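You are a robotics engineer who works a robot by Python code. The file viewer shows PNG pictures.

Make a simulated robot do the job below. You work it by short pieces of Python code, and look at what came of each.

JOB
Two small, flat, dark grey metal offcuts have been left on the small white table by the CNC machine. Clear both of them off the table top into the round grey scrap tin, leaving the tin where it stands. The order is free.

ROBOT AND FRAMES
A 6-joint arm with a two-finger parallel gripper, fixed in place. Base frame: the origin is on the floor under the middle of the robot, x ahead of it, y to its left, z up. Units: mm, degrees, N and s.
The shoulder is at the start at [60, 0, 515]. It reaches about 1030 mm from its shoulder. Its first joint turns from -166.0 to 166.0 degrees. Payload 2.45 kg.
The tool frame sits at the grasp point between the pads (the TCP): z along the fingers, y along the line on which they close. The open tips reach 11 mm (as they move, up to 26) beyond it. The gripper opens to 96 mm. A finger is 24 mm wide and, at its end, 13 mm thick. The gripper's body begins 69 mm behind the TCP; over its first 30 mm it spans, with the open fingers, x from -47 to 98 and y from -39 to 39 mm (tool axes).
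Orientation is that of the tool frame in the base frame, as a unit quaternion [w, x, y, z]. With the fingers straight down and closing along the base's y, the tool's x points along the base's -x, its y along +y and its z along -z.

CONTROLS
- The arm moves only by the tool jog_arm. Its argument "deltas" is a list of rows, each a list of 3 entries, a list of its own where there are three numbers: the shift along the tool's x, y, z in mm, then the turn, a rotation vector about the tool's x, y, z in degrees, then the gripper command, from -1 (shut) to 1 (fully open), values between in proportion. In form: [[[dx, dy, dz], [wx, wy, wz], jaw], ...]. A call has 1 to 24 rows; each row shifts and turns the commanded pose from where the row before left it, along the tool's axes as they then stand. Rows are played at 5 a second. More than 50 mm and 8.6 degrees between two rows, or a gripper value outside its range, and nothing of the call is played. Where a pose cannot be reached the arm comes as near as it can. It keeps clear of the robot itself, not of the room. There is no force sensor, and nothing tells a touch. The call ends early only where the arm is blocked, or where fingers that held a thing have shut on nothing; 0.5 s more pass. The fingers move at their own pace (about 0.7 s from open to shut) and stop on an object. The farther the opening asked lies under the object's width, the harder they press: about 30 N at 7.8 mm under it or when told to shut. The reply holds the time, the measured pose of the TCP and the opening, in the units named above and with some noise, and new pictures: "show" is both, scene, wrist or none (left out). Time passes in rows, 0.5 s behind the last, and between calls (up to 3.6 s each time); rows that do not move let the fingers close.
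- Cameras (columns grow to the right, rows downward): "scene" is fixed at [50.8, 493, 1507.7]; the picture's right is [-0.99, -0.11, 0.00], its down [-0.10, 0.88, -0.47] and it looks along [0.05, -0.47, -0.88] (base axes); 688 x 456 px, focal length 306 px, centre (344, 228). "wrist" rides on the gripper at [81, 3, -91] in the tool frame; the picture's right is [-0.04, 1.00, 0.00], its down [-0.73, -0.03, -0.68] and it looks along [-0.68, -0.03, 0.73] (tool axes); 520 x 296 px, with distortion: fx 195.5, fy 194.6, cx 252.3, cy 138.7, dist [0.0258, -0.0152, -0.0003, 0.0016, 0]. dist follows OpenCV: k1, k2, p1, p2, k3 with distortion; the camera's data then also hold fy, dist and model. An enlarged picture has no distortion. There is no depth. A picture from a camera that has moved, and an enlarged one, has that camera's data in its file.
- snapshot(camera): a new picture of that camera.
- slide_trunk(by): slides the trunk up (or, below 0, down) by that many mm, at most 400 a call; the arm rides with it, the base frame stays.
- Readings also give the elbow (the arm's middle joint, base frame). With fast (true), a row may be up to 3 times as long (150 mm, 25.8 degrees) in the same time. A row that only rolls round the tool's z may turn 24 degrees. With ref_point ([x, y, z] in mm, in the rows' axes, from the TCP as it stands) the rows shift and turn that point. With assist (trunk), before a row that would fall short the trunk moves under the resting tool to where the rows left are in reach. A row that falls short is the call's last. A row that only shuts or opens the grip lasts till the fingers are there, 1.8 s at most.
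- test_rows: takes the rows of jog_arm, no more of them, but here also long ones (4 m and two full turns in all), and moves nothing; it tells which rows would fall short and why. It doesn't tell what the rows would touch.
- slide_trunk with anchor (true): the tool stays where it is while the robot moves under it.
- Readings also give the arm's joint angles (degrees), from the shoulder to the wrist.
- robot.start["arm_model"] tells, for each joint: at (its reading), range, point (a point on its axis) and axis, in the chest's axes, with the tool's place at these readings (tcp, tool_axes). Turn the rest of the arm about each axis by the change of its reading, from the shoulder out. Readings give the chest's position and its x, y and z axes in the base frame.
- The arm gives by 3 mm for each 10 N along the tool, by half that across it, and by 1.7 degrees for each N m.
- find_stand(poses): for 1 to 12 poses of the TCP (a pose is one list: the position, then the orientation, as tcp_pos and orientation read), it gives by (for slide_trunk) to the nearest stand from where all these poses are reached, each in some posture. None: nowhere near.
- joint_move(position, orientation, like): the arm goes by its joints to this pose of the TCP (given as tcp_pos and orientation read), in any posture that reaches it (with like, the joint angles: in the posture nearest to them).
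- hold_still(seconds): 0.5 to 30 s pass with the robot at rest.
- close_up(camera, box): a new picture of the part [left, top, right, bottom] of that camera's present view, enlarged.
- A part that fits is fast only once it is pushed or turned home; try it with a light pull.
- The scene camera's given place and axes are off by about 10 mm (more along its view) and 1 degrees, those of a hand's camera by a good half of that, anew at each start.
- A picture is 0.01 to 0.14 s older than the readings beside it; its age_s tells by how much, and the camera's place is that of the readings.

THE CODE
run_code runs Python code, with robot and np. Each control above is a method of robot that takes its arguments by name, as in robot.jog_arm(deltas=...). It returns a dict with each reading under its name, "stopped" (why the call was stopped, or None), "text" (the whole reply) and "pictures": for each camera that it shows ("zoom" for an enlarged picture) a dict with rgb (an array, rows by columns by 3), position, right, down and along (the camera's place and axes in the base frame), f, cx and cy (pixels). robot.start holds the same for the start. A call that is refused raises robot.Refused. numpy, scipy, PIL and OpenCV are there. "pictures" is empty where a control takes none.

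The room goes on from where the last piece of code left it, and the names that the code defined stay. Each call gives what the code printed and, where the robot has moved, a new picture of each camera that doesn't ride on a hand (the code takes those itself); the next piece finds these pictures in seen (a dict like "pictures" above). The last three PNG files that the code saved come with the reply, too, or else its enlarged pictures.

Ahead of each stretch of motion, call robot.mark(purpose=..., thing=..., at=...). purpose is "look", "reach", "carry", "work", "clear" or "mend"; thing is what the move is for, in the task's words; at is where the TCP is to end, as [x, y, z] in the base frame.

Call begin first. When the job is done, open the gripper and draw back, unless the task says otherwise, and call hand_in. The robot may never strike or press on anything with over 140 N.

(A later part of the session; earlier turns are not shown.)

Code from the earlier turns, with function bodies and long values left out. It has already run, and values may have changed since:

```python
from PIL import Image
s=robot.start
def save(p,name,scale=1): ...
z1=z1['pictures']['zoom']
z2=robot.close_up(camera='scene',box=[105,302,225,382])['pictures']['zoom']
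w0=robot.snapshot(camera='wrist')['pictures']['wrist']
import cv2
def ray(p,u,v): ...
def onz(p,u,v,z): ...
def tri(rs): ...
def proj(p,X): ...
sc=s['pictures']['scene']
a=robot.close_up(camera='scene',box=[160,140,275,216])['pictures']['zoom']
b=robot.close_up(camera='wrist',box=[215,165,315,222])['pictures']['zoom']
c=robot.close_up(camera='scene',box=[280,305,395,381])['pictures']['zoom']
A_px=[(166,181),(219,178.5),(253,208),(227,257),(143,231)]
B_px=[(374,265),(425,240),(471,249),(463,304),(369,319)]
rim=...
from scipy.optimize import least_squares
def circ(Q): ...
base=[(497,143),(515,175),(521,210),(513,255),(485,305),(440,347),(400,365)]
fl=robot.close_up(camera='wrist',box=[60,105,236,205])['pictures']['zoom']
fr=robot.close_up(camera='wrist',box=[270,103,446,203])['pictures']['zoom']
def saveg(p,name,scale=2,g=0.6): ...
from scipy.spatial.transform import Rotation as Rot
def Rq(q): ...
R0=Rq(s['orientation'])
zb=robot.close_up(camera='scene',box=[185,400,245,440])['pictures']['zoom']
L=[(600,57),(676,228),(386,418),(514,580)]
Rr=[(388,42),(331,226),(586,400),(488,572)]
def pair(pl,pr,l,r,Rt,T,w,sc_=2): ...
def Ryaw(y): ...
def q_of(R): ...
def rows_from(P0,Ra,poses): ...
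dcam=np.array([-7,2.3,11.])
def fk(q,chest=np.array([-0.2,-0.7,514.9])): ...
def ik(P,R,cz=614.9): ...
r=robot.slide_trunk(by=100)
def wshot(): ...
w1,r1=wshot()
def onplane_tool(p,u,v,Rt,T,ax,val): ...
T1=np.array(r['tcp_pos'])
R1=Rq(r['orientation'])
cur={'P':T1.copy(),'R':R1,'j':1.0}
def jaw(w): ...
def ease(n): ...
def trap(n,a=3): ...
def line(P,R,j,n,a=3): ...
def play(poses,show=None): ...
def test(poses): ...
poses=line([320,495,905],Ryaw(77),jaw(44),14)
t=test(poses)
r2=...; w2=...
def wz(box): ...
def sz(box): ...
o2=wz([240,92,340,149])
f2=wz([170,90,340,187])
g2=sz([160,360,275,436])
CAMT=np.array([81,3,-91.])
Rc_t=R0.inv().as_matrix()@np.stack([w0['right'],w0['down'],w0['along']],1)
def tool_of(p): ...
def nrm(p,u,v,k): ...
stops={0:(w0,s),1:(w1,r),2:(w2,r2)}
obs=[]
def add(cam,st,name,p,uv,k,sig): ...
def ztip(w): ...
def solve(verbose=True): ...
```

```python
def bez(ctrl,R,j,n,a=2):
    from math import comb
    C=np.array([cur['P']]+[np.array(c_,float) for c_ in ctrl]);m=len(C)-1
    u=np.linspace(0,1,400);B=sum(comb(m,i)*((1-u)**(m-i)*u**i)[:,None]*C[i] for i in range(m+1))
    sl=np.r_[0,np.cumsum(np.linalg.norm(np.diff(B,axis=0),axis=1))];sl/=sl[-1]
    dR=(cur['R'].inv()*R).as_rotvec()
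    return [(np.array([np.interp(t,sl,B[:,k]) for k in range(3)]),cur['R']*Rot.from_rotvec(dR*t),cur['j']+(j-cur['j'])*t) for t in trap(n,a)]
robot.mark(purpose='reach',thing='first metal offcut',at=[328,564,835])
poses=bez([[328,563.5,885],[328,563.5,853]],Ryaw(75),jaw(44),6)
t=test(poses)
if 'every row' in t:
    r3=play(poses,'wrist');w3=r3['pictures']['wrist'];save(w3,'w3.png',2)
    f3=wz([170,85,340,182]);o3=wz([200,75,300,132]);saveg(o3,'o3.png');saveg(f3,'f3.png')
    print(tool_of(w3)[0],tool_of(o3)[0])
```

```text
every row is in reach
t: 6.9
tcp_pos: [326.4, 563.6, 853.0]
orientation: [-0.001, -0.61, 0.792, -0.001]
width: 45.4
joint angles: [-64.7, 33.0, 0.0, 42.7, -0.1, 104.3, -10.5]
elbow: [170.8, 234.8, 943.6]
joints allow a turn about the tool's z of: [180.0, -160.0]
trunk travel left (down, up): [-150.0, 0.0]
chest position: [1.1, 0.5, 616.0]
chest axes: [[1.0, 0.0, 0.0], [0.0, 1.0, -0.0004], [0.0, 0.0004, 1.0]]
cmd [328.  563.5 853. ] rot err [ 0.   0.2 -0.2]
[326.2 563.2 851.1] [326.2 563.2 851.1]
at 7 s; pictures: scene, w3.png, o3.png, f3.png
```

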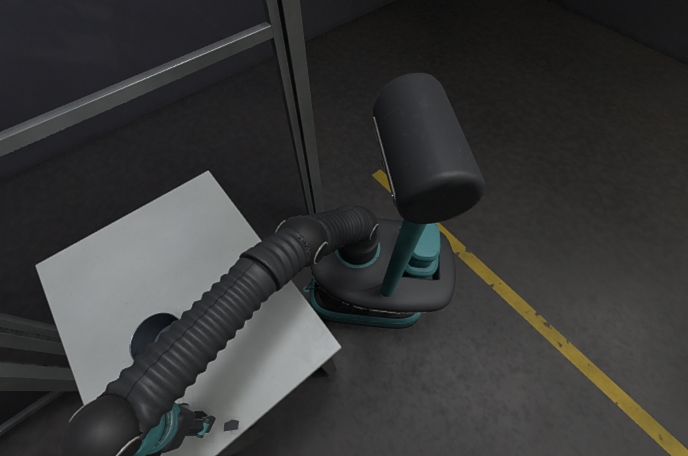

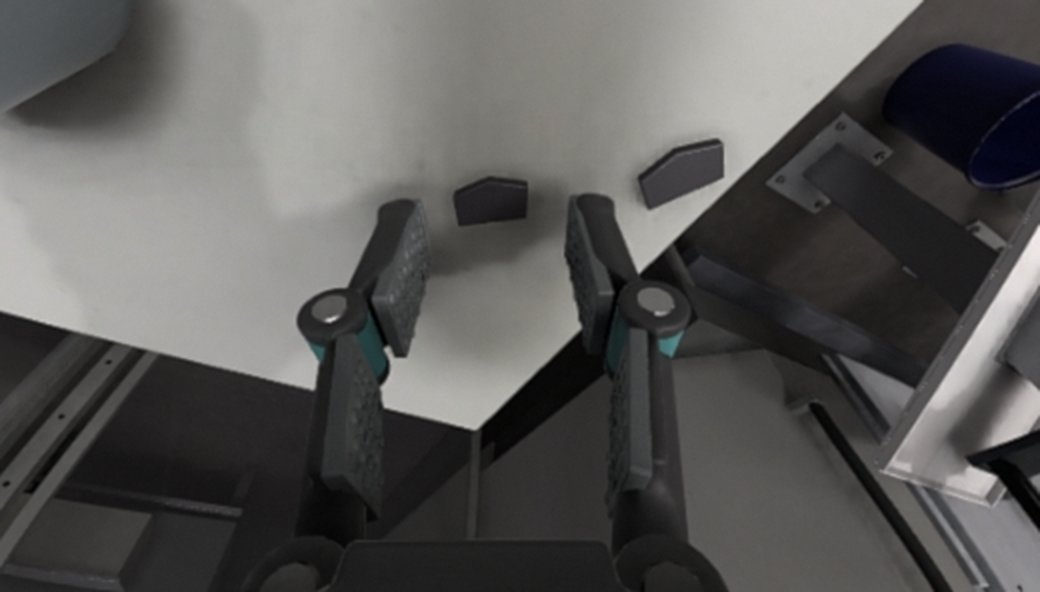

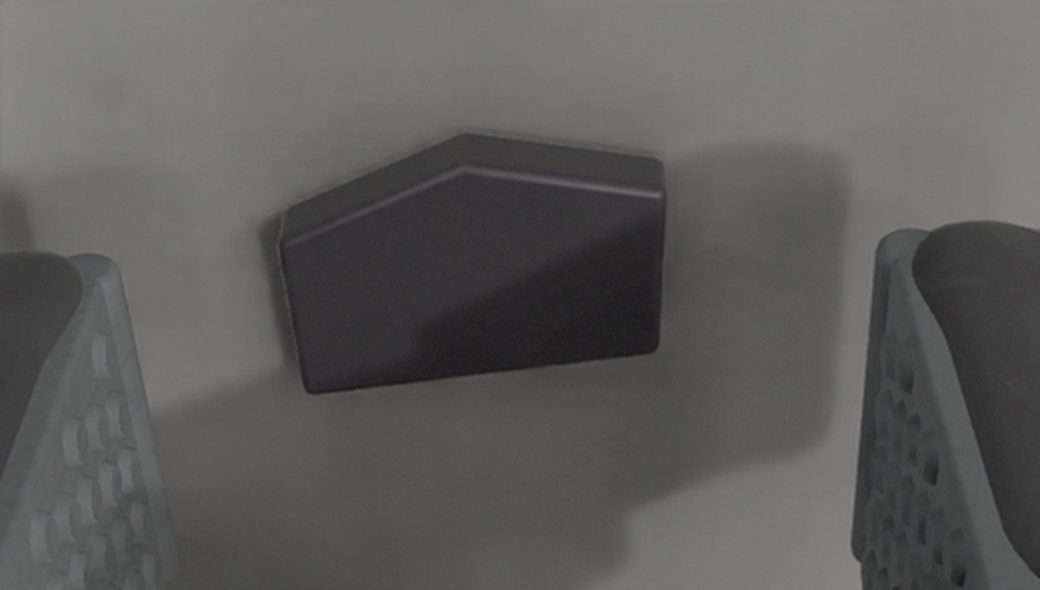

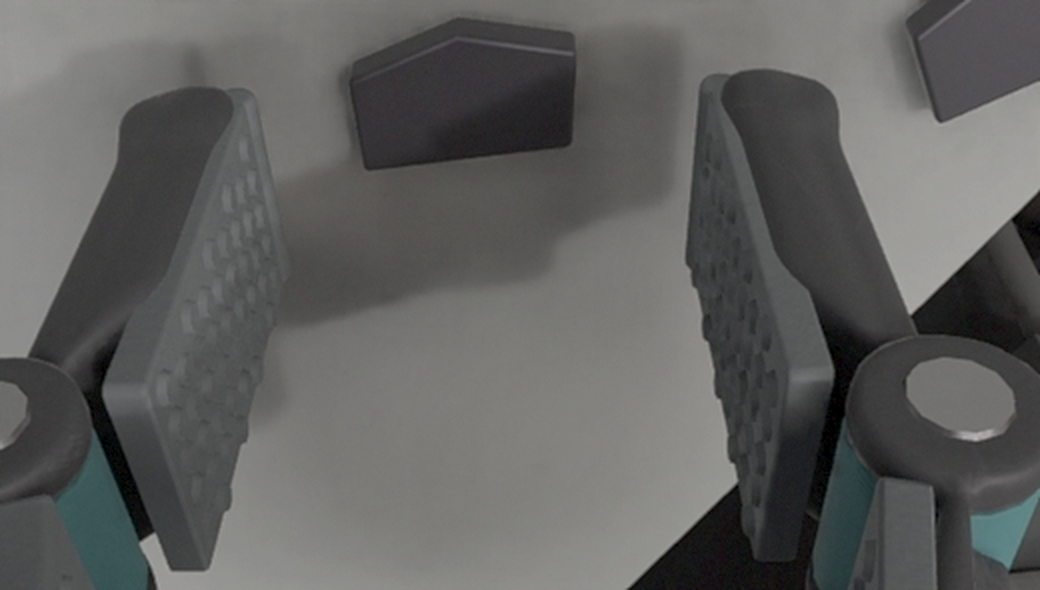

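```python
p3=wz([290,60,390,117]);saveg(p3,'p3.png')
g3=sz([165,390,265,456]);saveg(g3,'g3.png',1.5)
stops[3]=(w3,r3)
for i,uv in enumerate([(282,247),(463,168),(665,194),(658,352),(306,395)]): add('w',3,'A%d'%i,o3,uv,2,2.5)
add('w',3,'a1',o3,(466,131),2,2.5);add('w',3,'a2',o3,(663,157),2,2.5)
g=solve()
```

```text
cost 11.640563657944144
sp [-4.2  3.9  9.2] +- [3.2 4.3 2.5]
sr [0.1 0.1 0.4] +- [0.3 0.3 0.2]
wp [-4.9  2.6 10.1] +- [0.7 0.4 1. ]
wr [ 0.   0.  -0.2] +- [0.2 0.2 0.1]
zt [807.8] +- [1.5]
th [4.7] +- [0.2]
C [500.2 -19.7 825.  303.5  72.  410.8] +- [1.8 1.  2.9 2.  1.5 1.5]
A [340.  555.9 326.2 553.8 313.9 559.6 317.6 571.8 342.9 568. ] +- [0.7 1.1 0.7 1.1 0.7 1.1]
B [276.5 569.2 264.5 562.  250.8 562.8 249.7 575.5 274.5 581.7] +- [0.7 1.1 0.7 1.1 0.7 1.1]
F [12.1 11.4  0.5  1.7 42.2 -0.4] +- [0.2 0.2 0.3 0.3 0.4 0.5]
K [13.3 13.2 46.7] +- [0.6 0.6 0.8]
n [-0.1 -0.1 -0.3 -0.   0.   0.   0.1  0.1  0.1 -0.  -0.   0.   0.1 -0.5
 -0.4  0.1  0.  -0.  -0.1  0.5  0.7 -0.  -0.   0. ] +- [0.7 0.7 0.7 0.1 0.1 0.1]
dw [ 0.1 -0.1 -0.  -0.   0.   0.   0.   0. ] +- [0.3 0.3 0.4 0.4 0.3 0.3]
at 7 s; pictures: p3.png, g3.png
```

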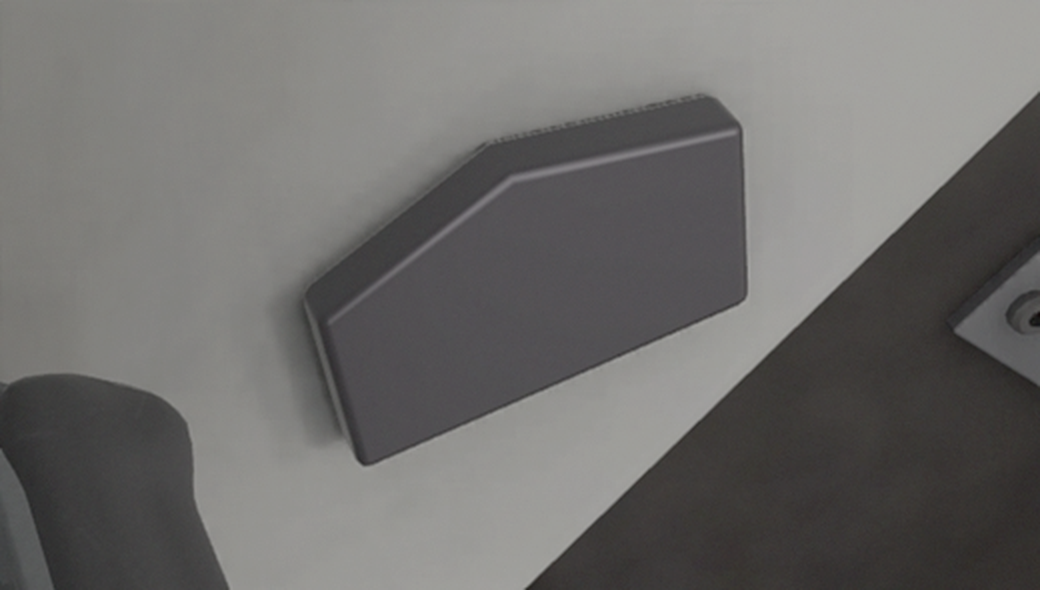

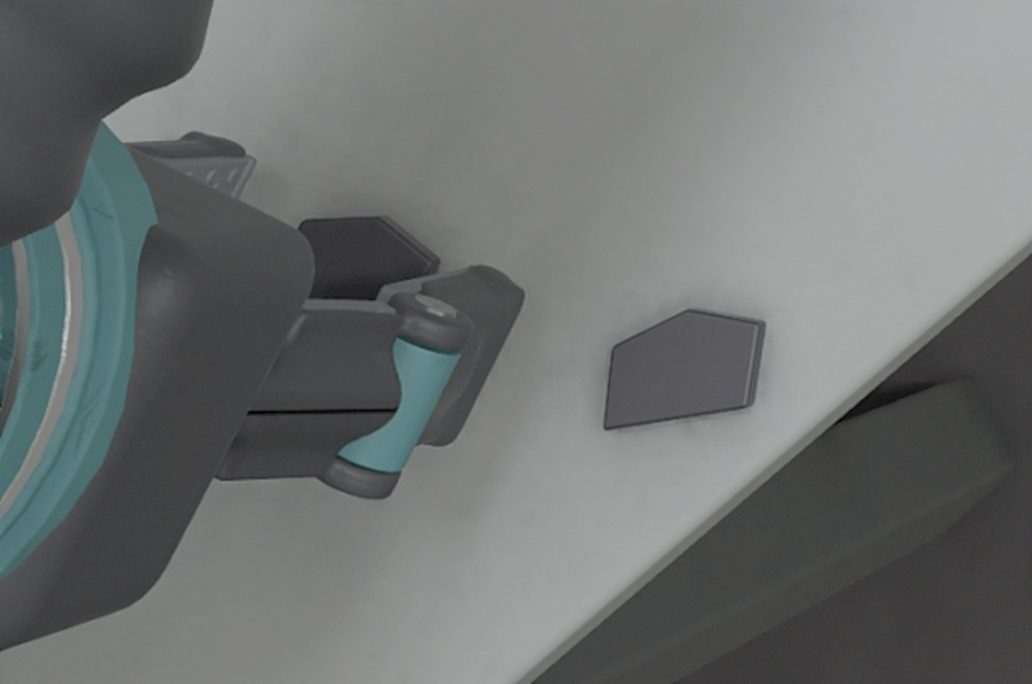

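```python
for i,uv in enumerate([(328,323),(510,179),(742,129),(747,301),(366,466)]): add('w',3,'B%d'%i,p3,uv,2,2.5)
add('w',3,'b0',p3,(303,297),2,2.5);add('w',3,'b1',p3,(489,144),2,2.5);add('w',3,'b2',p3,(713,94),2,2.5)
add('s',3,'FL0',g3,(256,157),1.5,3);add('s',3,'kR',g3,(431,305),1.5,3)
for i,(l,rr) in enumerate(zip([(250,91),(291,273),(146,394),(209,571)],[(703,78),(686,263),(789,374),(754,560)])):
    add('w',3,'FL%d'%i,f3,l,2,4);add('w',3,'FR%d'%i,f3,rr,2,4)
add('w',3,'kR',f3,(961,396),2,4);add('s',2,'kR',g2,(452,128),1.5,3)
g=solve()
T3=tool_of(w3)[0]+g['n'][18:21];print(T3,'gap closed',T3[2]-26-g['zt'])
```

```text
cost 20.64781353535102
sp [-2.4  4.5  9.8] +- [2.7 3.8 2.2]
sr [ 0.1 -0.1  0.4] +- [0.2 0.2 0.2]
wp [-4.9  2.5 10. ] +- [0.6 0.4 0.9]
wr [ 0.   0.1 -0.2] +- [0.2 0.2 0.1]
zt [807.2] +- [1.2]
th [4.7] +- [0.2]
C [500.6 -19.7 826.1 304.   72.  411.2] +- [1.5 1.  2.5 1.8 1.4 1.4]
A [340.1 556.3 326.3 554.2 313.9 560.  317.6 572.2 343.1 568.4] +- [0.7 0.9 0.6 0.8 0.6 0.9]
B [276.5 569.8 264.5 562.5 250.7 563.2 249.6 576.  274.4 582. ] +- [0.7 0.9 0.7 0.9 0.7 0.9]
F [12.1 11.5  0.4  1.7 42.2 -0.4] +- [0.2 0.2 0.2 0.3 0.4 0.5]
K [13.4 13.1 46.8] +- [0.4 0.3 0.7]
n [-0.2 -0.1 -0.4  0.   0.   0.   0.1  0.   0.1  0.  -0.   0.   0.2 -0.4
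 -0.5  0.1 -0.  -0.  -0.1  0.4  1.  -0.   0.  -0. ] +- [0.7 0.7 0.7 0.1 0.1 0.1]
dw [ 0.1 -0.1 -0.  -0.   0.   0.  -0.  -0. ] +- [0.3 0.3 0.4 0.4 0.3 0.3]
('w', 3, 'b0') [ 1.4 -2.3]
[326.1 563.6 852.1] gap closed [18.9]
at 7 s; pictures: none, as the robot has not moved
```

```python
r4=play(line([329.7,564,835],Ryaw(75),jaw(44),3,2),'wrist');w4=r4['pictures']['wrist']
o4=wz([200,85,300,142]);saveg(o4,'o4.png');g4=sz([165,390,265,456]);saveg(g4,'g4.png',1.5);print(tool_of(w4)[0])
```

```text
t: 7.9
tcp_pos: [328.3, 564.1, 835.3]
orientation: [0.0, -0.61, 0.792, -0.001]
width: 45.4
joint angles: [-64.6, 32.1, 0.0, 47.1, -0.1, 100.7, -10.7]
elbow: [171.3, 231.5, 946.5]
joints allow a turn about the tool's z of: [180.0, -160.0]
trunk travel left (down, up): [-150.0, 0.0]
chest position: [1.1, 0.5, 616.0]
chest axes: [[1.0, 0.0, 0.0], [0.0, 1.0, -0.0004], [0.0, 0.0004, 1.0]]
cmd [329.7 564.  835. ] rot err [ 0.1  0.1 -0.2]
[328.9 564.2 835.7]
at 8 s; pictures: scene, o4.png, g4.png
```

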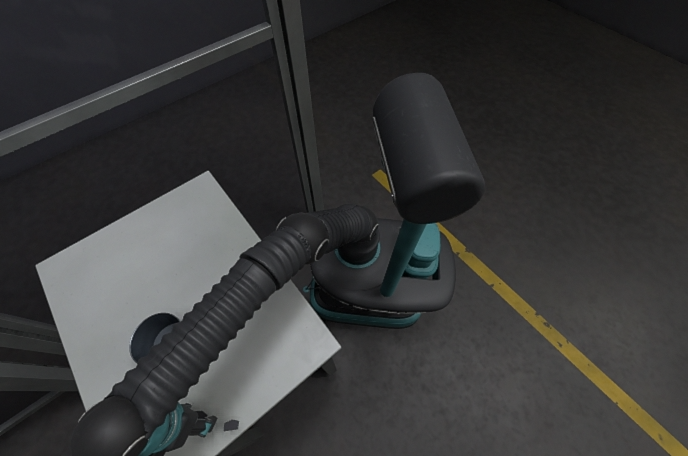

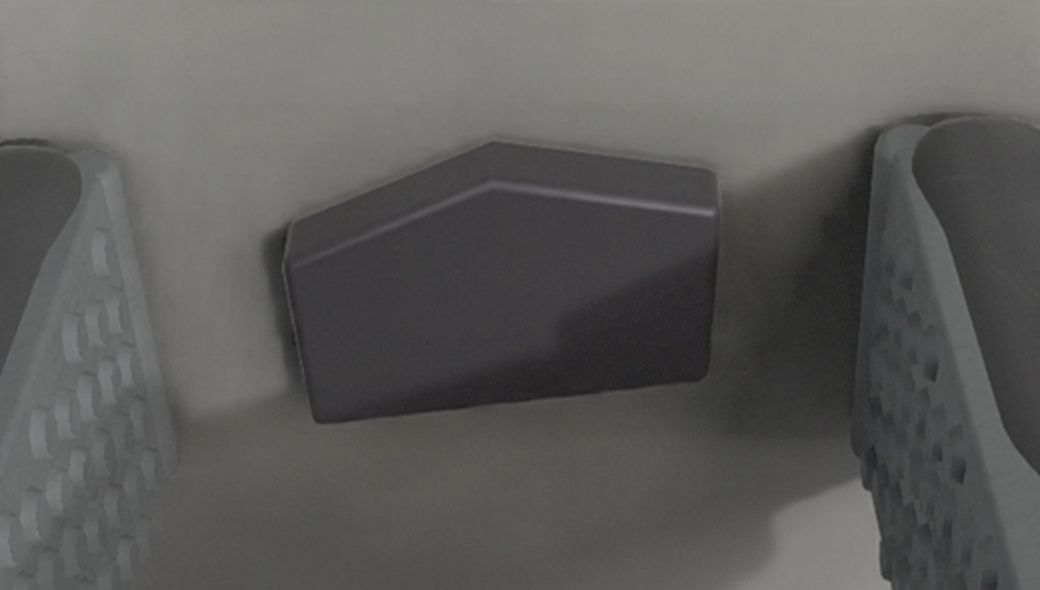

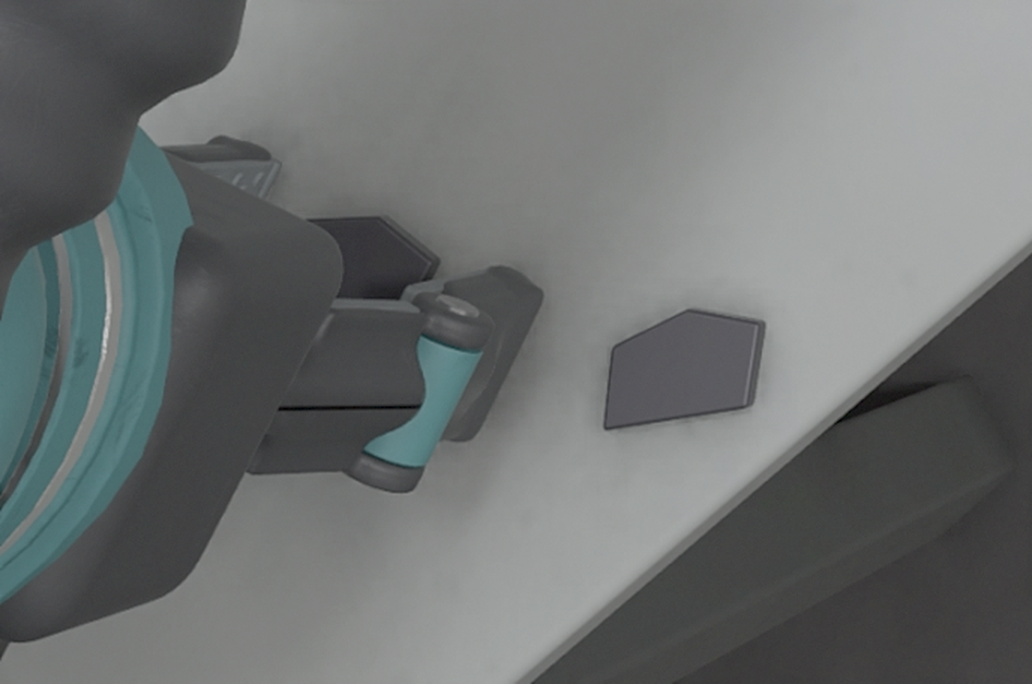

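```python
stops[4]=(w4,r4)
for i,uv in enumerate([(288,267),(491,185),(720,212),(708,379),(316,425)]): add('w',4,'A%d'%i,o4,uv,2,2.5)
add('w',4,'a1',o4,(494,140),2,2.5);add('w',4,'a2',o4,(717,170),2,2.5)
add('s',4,'FL0',g4,(281,162),1.5,3);add('s',4,'kR',g4,(453,305),1.5,3)
g=solve()
for st in (3,4):
    T=tool_of(stops[st][0])[0]+g['n'][6*st:6*st+3];print(T,'gap closed',T[2]-26-g['zt'])
def corr(p,st=None):
    q=dict(p)
    if np.linalg.norm(p['position']-sc['position'])<1:
        Rs0=np.stack([sc['right'],sc['down'],sc['along']],1);M=Rs0@Rot.from_rotvec(g['sr'],degrees=True).as_matrix();q['position']=sc['position']+Rs0@g['sp']
    else:
        T,R=tool_of(p)
        if st is not None: T=T+g['n'][6*st:6*st+3];R=R*Rot.from_rotvec(g['n'][6*st+3:6*st+6],degrees=True)
        M=R.as_matrix()@Rc_t@Rot.from_rotvec(g['wr'],degrees=True).as_matrix();q['position']=T+R.apply(CAMT+g['wp'])
    q['right'],q['down'],q['along']=M.T;return q
ZT=g['zt'][0]
print('shadow tip 3',onz(corr(o3,3),850/2,152/2,ZT),onz(corr(o3,3),833/2,445/2,ZT))
print('shadow on piece',onz(corr(o3,3),420/2,325/2,ZT+4.7),onz(corr(o4,4),557/2,318/2,ZT+4.7))
for h in (65,70,75): print(h,circ(np.array([onz(corr(z2),*p,ZT+h) for p in rim])))
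print(circ(np.array([onz(corr(z2),*p,ZT) for p in base])))
rimw=[(140,0),(210,68),(262,140),(281,205),(265,254),(200,276),(120,267),(50,238),(0,206)]
for h in (65,70,75): print(h,circ(np.array([onz(corr(w2,2),p[0]/2,p[1]/2,ZT+h) for p in rimw])))
inb=[(430,120),(380,128),(330,160),(290,212),(275,270),(288,322),(315,349)]
for h in (0,3,6): print(h,circ(np.array([onz(corr(z2),*p,ZT+h) for p in inb])))
```

```text
cost 24.25917111868815
sp [-2.2  5.7 10.6] +- [2.6 3.7 2.1]
sr [ 0.2 -0.1  0.5] +- [0.2 0.2 0.2]
wp [-4.8  2.5 10.1] +- [0.6 0.4 0.9]
wr [-0.   0.1 -0.2] +- [0.2 0.2 0.1]
zt [808.2] +- [1.1]
th [4.7] +- [0.1]
C [499.7 -19.5 825.4 303.4  72.4 411.4] +- [1.4 0.9 2.4 1.8 1.4 1.4]
A [340.  555.8 326.2 553.7 313.8 559.5 317.5 571.6 342.9 567.8] +- [0.5 0.7 0.5 0.7 0.5 0.7]
B [276.5 569.2 264.5 562.  250.8 562.7 249.8 575.4 274.4 581.4] +- [0.5 0.7 0.5 0.7 0.6 0.7]
F [12.1 11.5  0.4  1.8 42.1 -0.4] +- [0.2 0.2 0.2 0.2 0.4 0.5]
K [13.4 13.1 46.8] +- [0.4 0.3 0.7]
n [-0.1 -0.  -0.2  0.   0.   0.   0.1  0.   0.  -0.  -0.   0.   0.1 -0.5
 -0.1  0.1 -0.  -0.  -0.1  0.1  1.7 -0.   0.  -0.   0.   0.4 -0.9 -0.
  0.   0. ] +- [0.7 0.7 0.7 0.1 0.1 0.1]
dw [ 0.1 -0.  -0.   0.   0.   0.1 -0.   0.  -0.1 -0.2] +- [0.3 0.3 0.4 0.4 0.3 0.3]
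('w', 3, 'b0') [ 1.5 -2.3]
[326.1 563.2 852.7] gap closed [18.6]
[328.9 564.6 834.8] gap closed [0.6]
shadow tip 3 [301.4 562.8 808.2] [307.4 587.  808.2]
shadow on piece [333.  564.6 812.9] [325.4 564.3 812.9]
65 (array([428.5, 440.6,  50.2]), np.float64(0.7150049472800006))
70 (array([425.4, 441. ,  49.8]), np.float64(0.7092615078679003))
75 (array([422.4, 441.5,  49.4]), np.float64(0.7035180686024063))
(array([425.7, 441.3,  45.1]), np.float64(0.1753438340529314))
65 (array([431.6, 441.6,  52.2]), np.float64(0.7341459898059881))
70 (array([425.7, 440.7,  49.9]), np.float64(0.7016185735896059))
75 (array([419.8, 439.9,  47.6]), np.float64(0.6690911565500386))
0 (array([426.8, 441.2,  42.7]), np.float64(0.284747804622107))
3 (array([425.2, 441.4,  42.5]), np.float64(0.2835051848501493))
6 (array([423.6, 441.6,  42.3]), np.float64(0.28226256525093163))
at 8 s; pictures: none, as the robot has not moved
```

```python
r5=play([(cur['P'],cur['R'],-1)],'wrist')
o5=wz([200,85,300,142]);saveg(o5,'o5.png')
def path_up(dest,zt=918):
    P=cur['P'];d=np.array(dest,float)
    return [[P[0],P[1],P[2]+50],[P[0]+.15*(d[0]-P[0]),P[1]+.15*(d[1]-P[1]),zt+8],[d[0],d[1],zt]]
poses=bez(path_up([427,447]),Ryaw(75),-1,9,3)
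for p in poses: print(p[0],round(np.hypot(p[0][0]-425.5,p[0][1]-441),1),ik(p[0],p[1],616)[0])
test(poses)
```

```text
t: 8.9
tcp_pos: [327.5, 563.8, 835.7]
orientation: [0.0, -0.61, 0.792, -0.001]
width: 27.0
joint angles: [-64.6, 32.2, 0.0, 46.9, -0.1, 100.9, -10.6]
elbow: [171.3, 231.5, 946.5]
joints allow a turn about the tool's z of: [180.0, -160.0]
trunk travel left (down, up): [-150.0, 0.0]
chest position: [1.1, 0.5, 616.0]
chest axes: [[1.0, 0.0, 0.0001], [0.0, 1.0, -0.0002], [-0.0001, 0.0002, 1.0]]
cmd [329.7 564.  835. ] rot err [ 0.1  0.1 -0.2]
[329.9 563.8 844.5] 155.6 [-64.4  32.9   0.   44.5   0.  102.6 -10.6]
[331.8 561.4 863.3] 152.6 [-64.2  34.4   0.   39.    0.  106.6 -10.8]
[340.3 551.3 888.4] 139.3 [-63.1  36.4  -0.   31.2   0.  112.3 -11.9]
[355.  533.6 905.2] 116.4 [-61.1  36.8   0.   27.7   0.  115.5 -13.9]
[372.3 512.7 914.1] 89.3 [-58.7  35.2   0.   29.    0.  115.7 -16.3]
[390.4 491.  918. ] 61.0 [-56.1  33.   -0.   32.3   0.  114.7 -18.9]
[408.7 469.  919. ] 32.6 [-53.4  30.9   0.   35.9   0.  113.2 -21.6]
[420.9 454.3 918.5] 14.1 [-51.6  29.7   0.   38.1   0.  112.2 -23.4]
[427. 447. 918.] 6.2 [-50.6  29.1  -0.   39.2   0.  111.7 -24.4]
every row is in reach
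at 9 s; pictures: scene, o5.png
```

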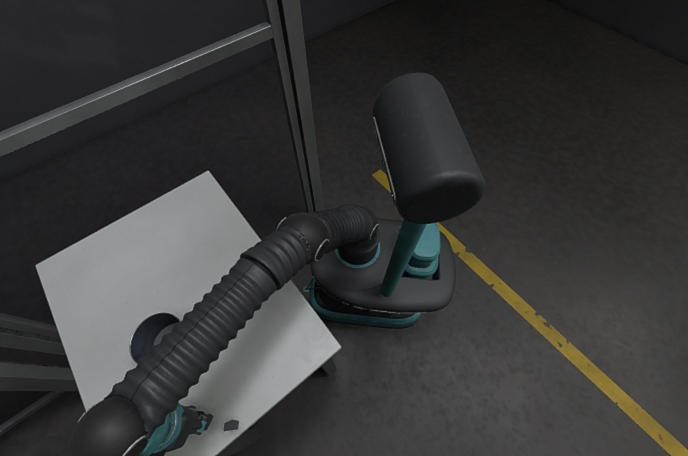

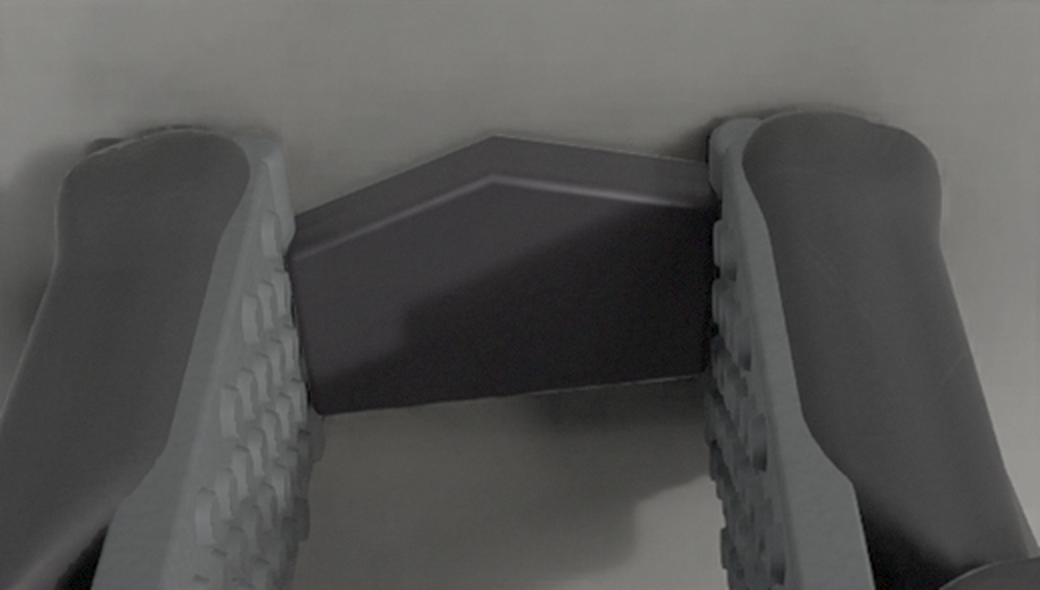

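```python
robot.mark(purpose='carry',thing='first metal offcut into the scrap tin',at=[428,449,840])
P=cur['P']
poses=bez([[P[0],P[1],P[2]+45],[350,541,921],[428,449,919]],Ryaw(75),-1,9,3)
t=test(poses)
if 'every row' in t:
    r6=play(poses,'wrist');w6=r6['pictures']['wrist'];saveg(w6,'w6.png',2,.7)
def overlay(p,name,circles,k=2):
    im=(255*(np.asarray(p['rgb'])/255.)**.6).astype(np.uint8);im=cv2.resize(im,None,fx=k,fy=k,interpolation=cv2.INTER_CUBIC)
    q=corr(p)
    for (cx,cy,z,rr) in circles:
        an=np.linspace(0,2*np.pi,48,endpoint=False)
        for u in proj(q,np.stack([cx+rr*np.cos(an),cy+rr*np.sin(an),z+0*an],1)):
            if np.abs(u).max()<3000: cv2.circle(im,(int(round((u[0]+.5)*k-.5)),int(round((u[1]+.5)*k-.5))),1,(255,40,40),-1)
    Image.fromarray(im).save(name)
TIN=[(425.5,441,ZT+70,49.9),(425.5,441,ZT+3,42.5)]
overlay(w6,'w6.png',TIN);print(tool_of(w6)[0])
```

```text
every row is in reach
t: 11.1
tcp_pos: [428.2, 451.6, 919.0]
orientation: [-0.001, -0.61, 0.792, 0.0]
width: 27.0
joint angles: [-50.8, 30.1, 0.0, 37.1, 0.0, 112.8, -24.4]
elbow: [215.3, 187.7, 953.1]
joints allow a turn about the tool's z of: [190.0, -140.0]
trunk travel left (down, up): [-150.0, 0.0]
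chest position: [1.1, 0.5, 616.0]
chest axes: [[1.0, 0.0, -0.0001], [0.0, 1.0, -0.0003], [0.0001, 0.0003, 1.0]]
cmd [428. 449. 919.] rot err [-0.1  0.1 -0.2]
[428.  451.4 917.5]
at 11 s; pictures: scene, w6.png
```

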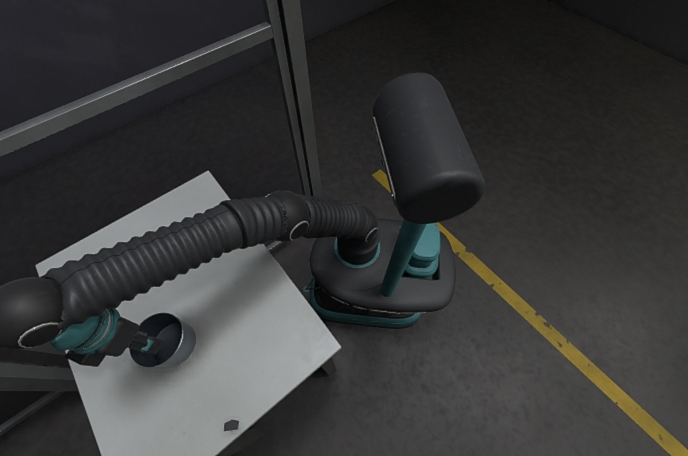

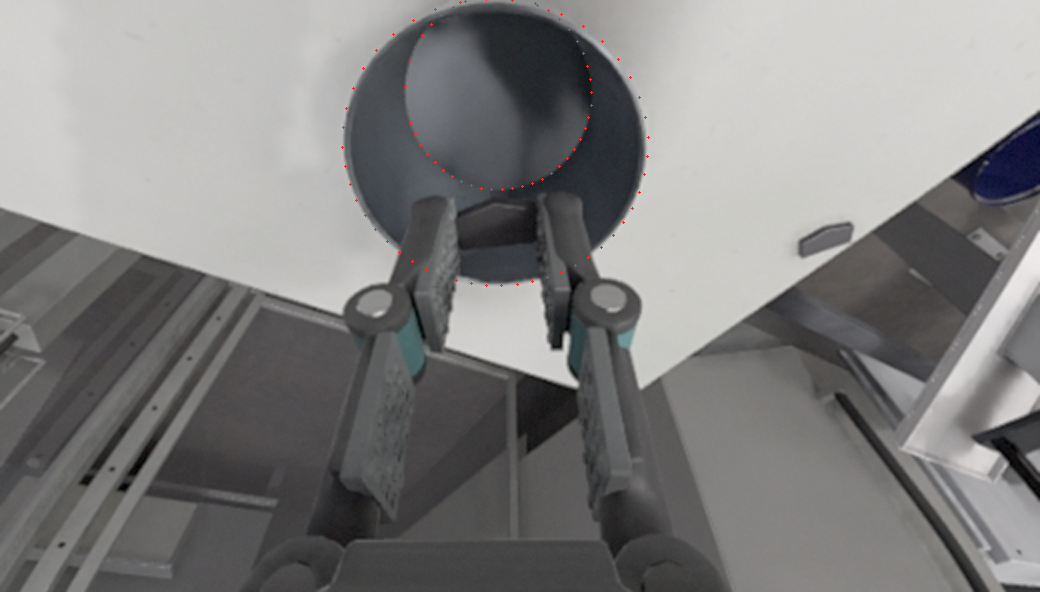

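```python
poses=line([427.8,448,840],Ryaw(75),-1,6,2)
r7=play(poses,'wrist');w7=r7['pictures']['wrist'];overlay(w7,'w7.png',TIN);print(tool_of(w7)[0])
robot.mark(purpose='clear',thing='first metal offcut',at=[428,448,915])
r8=play([(cur['P'],cur['R'],jaw(33))],'wrist');w8=r8['pictures']['wrist'];overlay(w8,'w8.png',TIN)
```

```text
t: 12.7
tcp_pos: [427.1, 450.0, 840.6]
orientation: [-0.001, -0.61, 0.792, 0.0]
width: 27.0
joint angles: [-50.8, 23.5, 0.0, 60.3, 0.0, 96.2, -24.4]
elbow: [186.6, 156.5, 985.5]
joints allow a turn about the tool's z of: [190.0, -140.0]
trunk travel left (down, up): [-150.0, 0.0]
chest position: [1.1, 0.5, 616.0]
chest axes: [[1.0, 0.0, 0.0], [0.0, 1.0, -0.0003], [0.0, 0.0003, 1.0]]
cmd [427.8 448.  840. ] rot err [-0.1  0.1 -0.2]
[428.1 449.5 841.5]
t: 13.4
tcp_pos: [427.0, 450.4, 840.4]
orientation: [-0.001, -0.61, 0.792, 0.0]
width: 32.9
joint angles: [-50.8, 23.5, 0.0, 60.2, 0.0, 96.2, -24.4]
elbow: [186.6, 156.5, 985.5]
joints allow a turn about the tool's z of: [190.0, -140.0]
trunk travel left (down, up): [-150.0, 0.0]
chest position: [1.1, 0.5, 616.0]
chest axes: [[1.0, 0.0, -0.0001], [0.0, 1.0, -0.0003], [0.0001, 0.0003, 1.0]]
cmd [427.8 448.  840. ] rot err [-0.1  0.1 -0.2]
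at 13 s; pictures: scene, w7.png, w8.png
```

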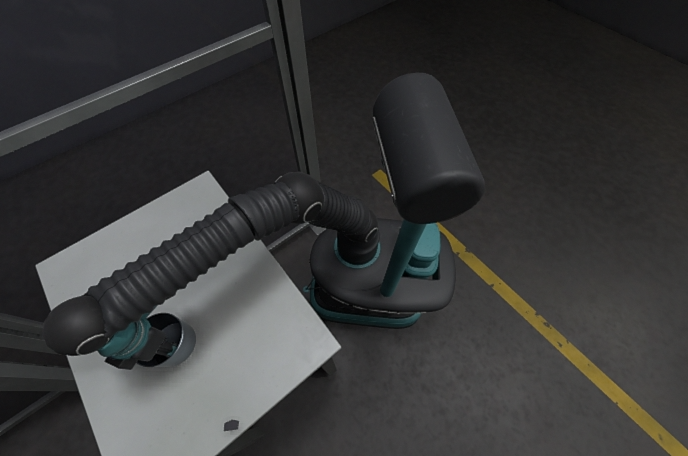

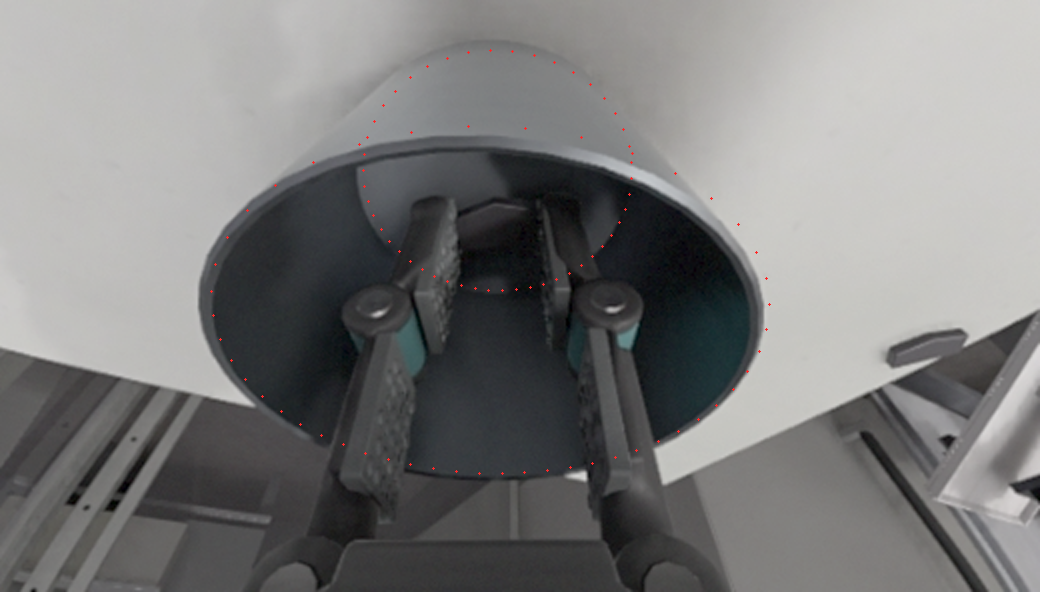

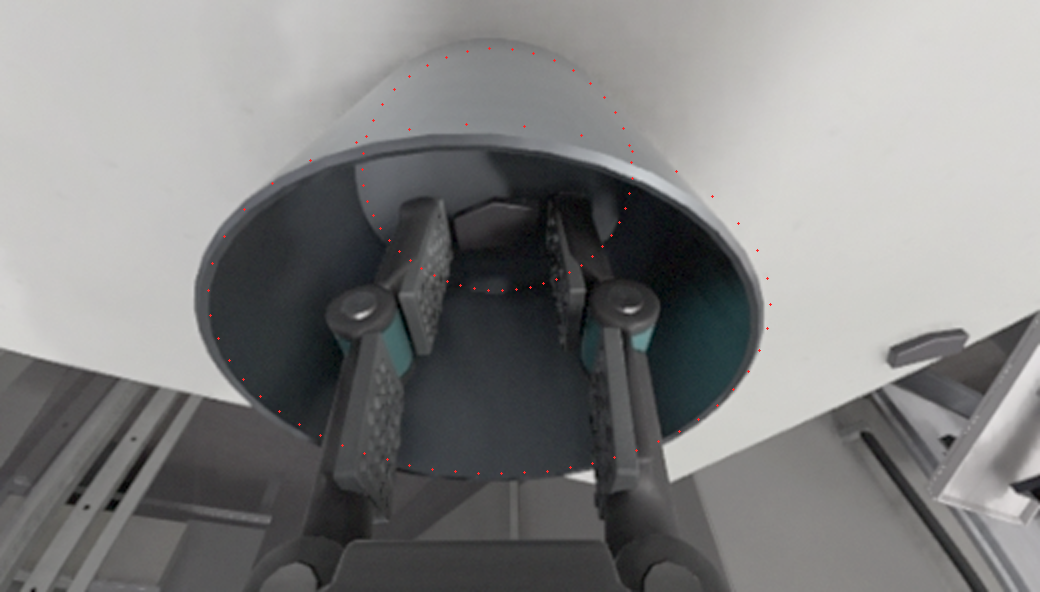

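```python
r9=play(line([426.5,447,918],Ryaw(75),jaw(33),4,2),'wrist');w9=r9['pictures']['wrist'];overlay(w9,'w9.png',TIN)
poses=bez([[340,510,921],[263.8,566,905],[263.8,572,868],[263.8,572,846]],Ryaw(97),jaw(44),10,3)
# finish the turn early, then a slow last descent
n=len(poses);Ra=cur['R'];dR=(Ra.inv()*Ryaw(97)).as_rotvec()
poses=[(p[0],Ra*Rot.from_rotvec(dR*min(1,(i+1)/7)),jaw(33+11*min(1,(i+1)/4))) for i,p in enumerate(poses)]
poses=poses[:-2]+[(np.array([263.8,572,z]),Ryaw(97),jaw(44)) for z in (848,840,836.2)]
for p in poses: print(p[0],round(np.hypot(p[0][0]-425.5,p[0][1]-441),1),ik(p[0],p[1],616)[0])
t=test(poses)
```

```text
t: 14.6
tcp_pos: [424.1, 449.3, 917.8]
orientation: [-0.001, -0.61, 0.792, 0.0]
width: 32.9
joint angles: [-50.9, 29.0, 0.0, 39.1, 0.0, 111.9, -24.3]
elbow: [208.3, 185.2, 959.8]
joints allow a turn about the tool's z of: [190.0, -140.0]
trunk travel left (down, up): [-150.0, 0.0]
chest position: [1.1, 0.5, 616.0]
chest axes: [[1.0, 0.0, 0.0], [0.0, 1.0, -0.0003], [0.0, 0.0003, 1.0]]
cmd [426.5 447.  918. ] rot err [-0.1  0.1 -0.2]
[418.5 452.8 918.2] 13.7 [-51.7  28.9   0.   39.4   0.  111.7 -26.5]
[402.5 464.5 918.3] 32.9 [-53.6  28.8   0.   39.6   0.  111.6 -27.7]
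[378.6 482.  917.3] 62.3 [-56.6  28.9  -0.   39.7   0.  111.5 -27.9]
[354.8 499.6 915. ] 91.9 [-59.5  29.1   0.   39.6   0.  111.3 -28.1]
[331.2 517.2 910.8] 121.2 [-62.3  29.6  -0.   39.5   0.  110.9 -28.4]
[308.2 534.6 903.9] 150.1 [-65.1  30.1  -0.   39.7   0.  110.1 -28.8]
[286.6 551.6 892.8] 177.6 [-67.7  30.6  -0.   40.9   0.  108.6 -29.3]
[269.2 566.2 874.1] 200.2 [-69.7  30.4  -0.   44.1   0.  105.5 -27.3]
[263.8 572.  848. ] 208.1 [-70.4  29.2  -0.   50.2   0.  100.6 -26.6]
[263.8 572.  840. ] 208.1 [-70.4  28.7  -0.   52.2   0.   99.1 -26.6]
[263.8 572.  836.2] 208.1 [-70.4  28.5  -0.   53.1   0.   98.3 -26.6]
every row is in reach
at 15 s; pictures: scene, w9.png
```

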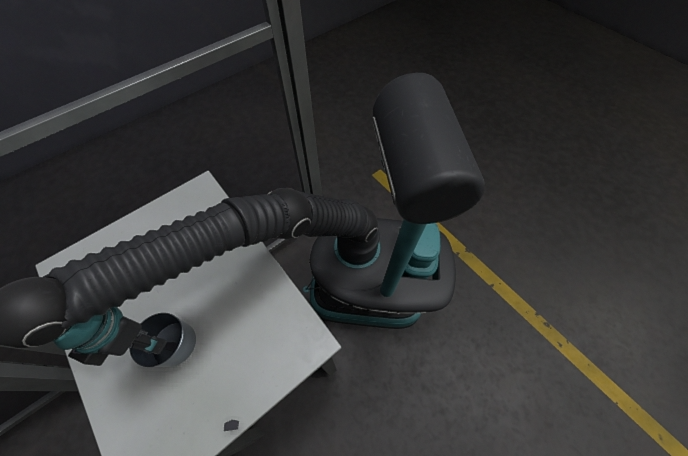

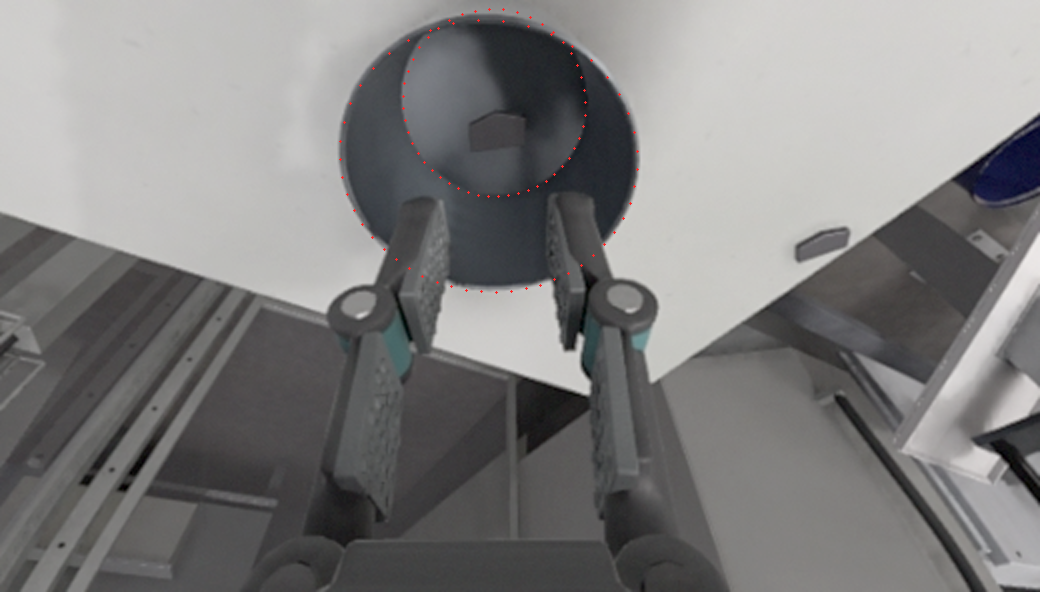

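```python
o9=wz([195,30,305,93]);saveg(o9,'o9.png')
poses[8]=(np.array([263.8,572,853.]),)+poses[8][1:]
poses[9]=(np.array([263.8,572,841.5]),)+poses[9][1:]
robot.mark(purpose='reach',thing='second metal offcut',at=[263.8,572,836])
r10=play(poses,'wrist');w10=r10['pictures']['wrist'];print(tool_of(w10)[0])
o10=wz([200,85,300,142]);saveg(o10,'o10.png')
```

```text
t: 17.3
tcp_pos: [262.7, 573.0, 836.7]
orientation: [0.0, 0.748, -0.664, 0.002]
width: 44.1
joint angles: [-70.6, 28.7, 0.0, 52.6, -0.2, 98.8, -26.2]
elbow: [140.2, 222.5, 960.3]
joints allow a turn about the tool's z of: [190.0, -140.0]
trunk travel left (down, up): [-150.0, 0.0]
chest position: [1.1, 0.5, 616.0]
chest axes: [[1.0, 0.0, 0.0], [0.0, 1.0, -0.0004], [0.0, 0.0004, 1.0]]
cmd [263.8 572.  836.2] rot err [0.2 0.2 0.2]
[261.7 572.5 837. ]
at 17 s; pictures: scene, o9.png, o10.png
```

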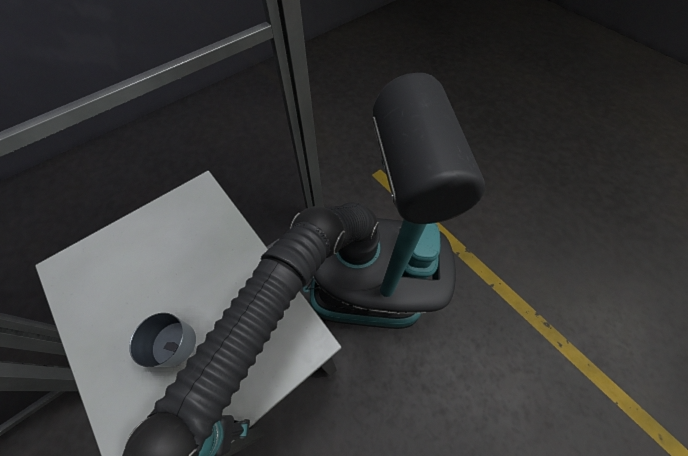

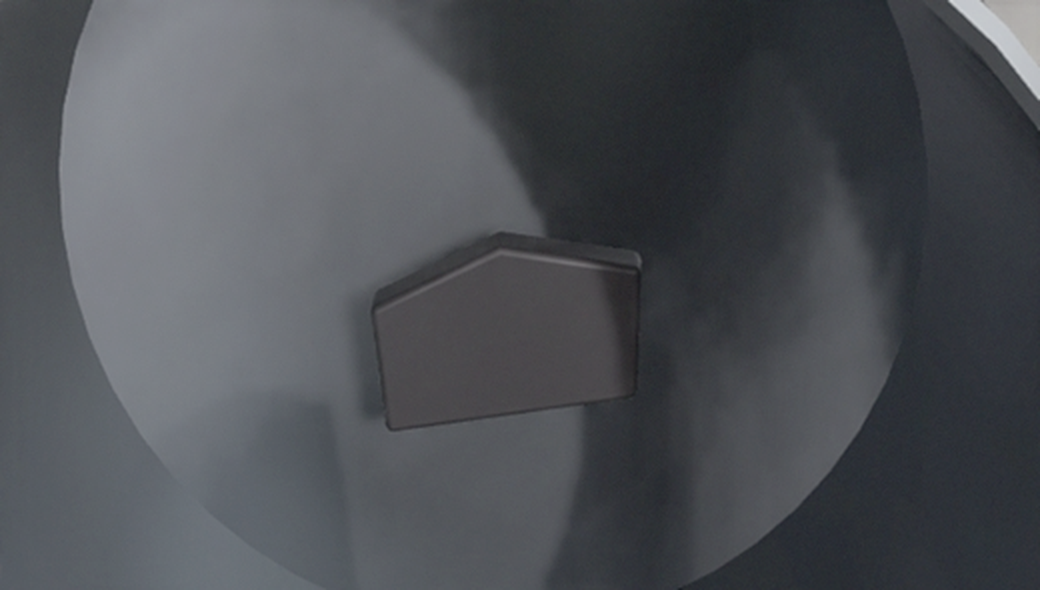

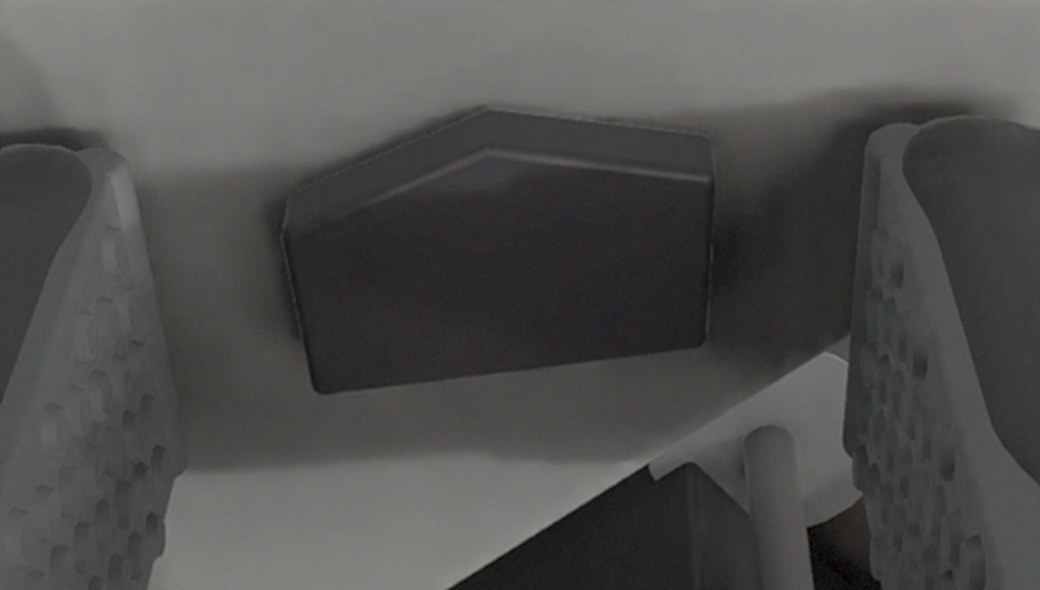

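```python
stops[5]=(w10,r10)
Bo=[(285,234),(487,151),(714,180),(705,345),(317,395)]
for i,uv in enumerate(Bo): add('w',5,'B%d'%i,o10,uv,2,2.5)
add('w',5,'b1',o10,(488,107),2,2.5);add('w',5,'b2',o10,(711,135),2,2.5)
g=solve(False)
for st in (4,5):
    T=tool_of(stops[st][0])[0]+g['n'][6*st:6*st+3];print(T,'gap closed',T[2]-26-g['zt'])
ZT=g['zt'][0]
Ain=np.array([onz(corr(o9),u/2,v/2,ZT+7.7) for u,v in [(373,312),(501,251),(640,269),(636,396),(388,432)]]);print(Ain)
print(circ(np.array([onz(corr(o9),u/2,v/2,ZT+3) for u,v in [(92,2),(60,170),(90,360),(200,505),(320,585),(700,580),(820,485),(903,335),(927,170),(890,10)]])))
zt2=sz([105,302,225,382]);save(zt2,'zt2.png')
```

```text
[328.7 564.2 834.8] gap closed [0.6]
[262.3 573.7 837. ] gap closed [2.8]
[[437.4 440.3 815.9]
 [423.3 438.3 815.9]
 [410.8 443.8 815.9]
 [414.5 456.2 815.9]
 [440.3 452.6 815.9]]
(array([424.7, 439.8,  43. ]), np.float64(0.7440073249733175))
at 17 s; pictures: zt2.png
```

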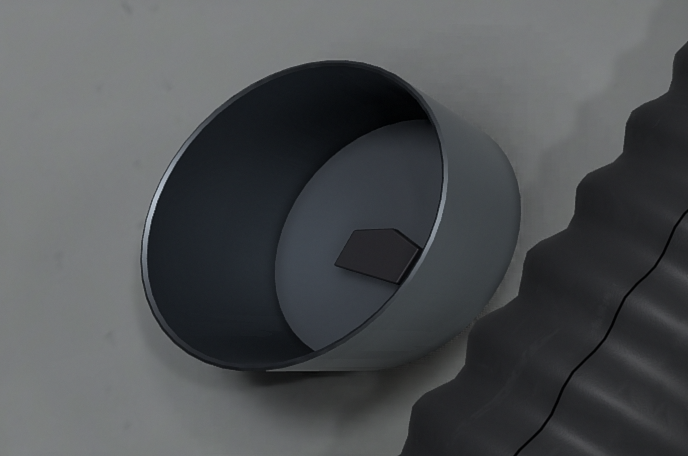

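```python
r11=play([(np.array([263.8,571.3,834.9]),cur['R'],jaw(38)),(np.array([263.8,571.3,834.9]),cur['R'],-1)],'wrist')
o11=wz([200,85,300,142]);saveg(o11,'o11.png')
P=cur['P']
poses=bez([[P[0],P[1],P[2]+55],[305,534,922],[424.8,427.4,918]],Ryaw(82.5),-1,10,3)
for p in poses: print(p[0],round(np.hypot(p[0][0]-425.5,p[0][1]-441),1),ik(p[0],p[1],616)[0])
t=test(poses)
```

```text
t: 18.4
tcp_pos: [263.5, 572.6, 836.1]
orientation: [0.0, 0.748, -0.664, 0.002]
width: 26.9
joint angles: [-70.6, 28.5, 0.0, 52.9, -0.3, 98.6, -26.3]
elbow: [138.6, 220.8, 961.1]
joints allow a turn about the tool's z of: [190.0, -140.0]
trunk travel left (down, up): [-150.0, 0.0]
chest position: [1.1, 0.5, 616.0]
chest axes: [[1.0, 0.0, 0.0], [0.0, 1.0, -0.0003], [0.0, 0.0003, 1.0]]
cmd [263.8 571.3 834.9] rot err [0.2 0.2 0.2]
[264.4 570.8 845.5] 206.9 [-70.3  28.9   0.   51.2   0.  100.  -26.1]
[269.3 566.4 865.6] 200.3 [-69.7  29.7   0.   46.6   0.  103.7 -25.5]
[285.4 551.8 888.6] 178.6 [-67.8  30.    0.   42.4   0.  107.6 -25.6]
[306.8 532.7 902.4] 150.0 [-65.2  29.4   0.   41.3   0.  109.3 -26.4]
[329.8 512.1 910.5] 119.2 [-62.2  28.3  -0.   41.8   0.  109.9 -27.5]
[353.4 491.1 915.1] 87.8 [-59.2  27.2   0.   42.9   0.  110.  -28.8]
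[377.1 469.9 917.5] 56.3 [-56.   26.2   0.   44.    0.  109.8 -30.1]
[401.  448.6 918.3] 25.7 [-52.8  25.6  -0.   45.    0.  109.5 -31.5]
[416.9 434.5 918.2] 10.8 [-50.6  25.3   0.   45.5   0.  109.3 -32.5]
[424.8 427.4 918. ] 13.6 [-49.6  25.2  -0.   45.7   0.  109.2 -33. ]
every row is in reach
at 18 s; pictures: scene, o11.png
```

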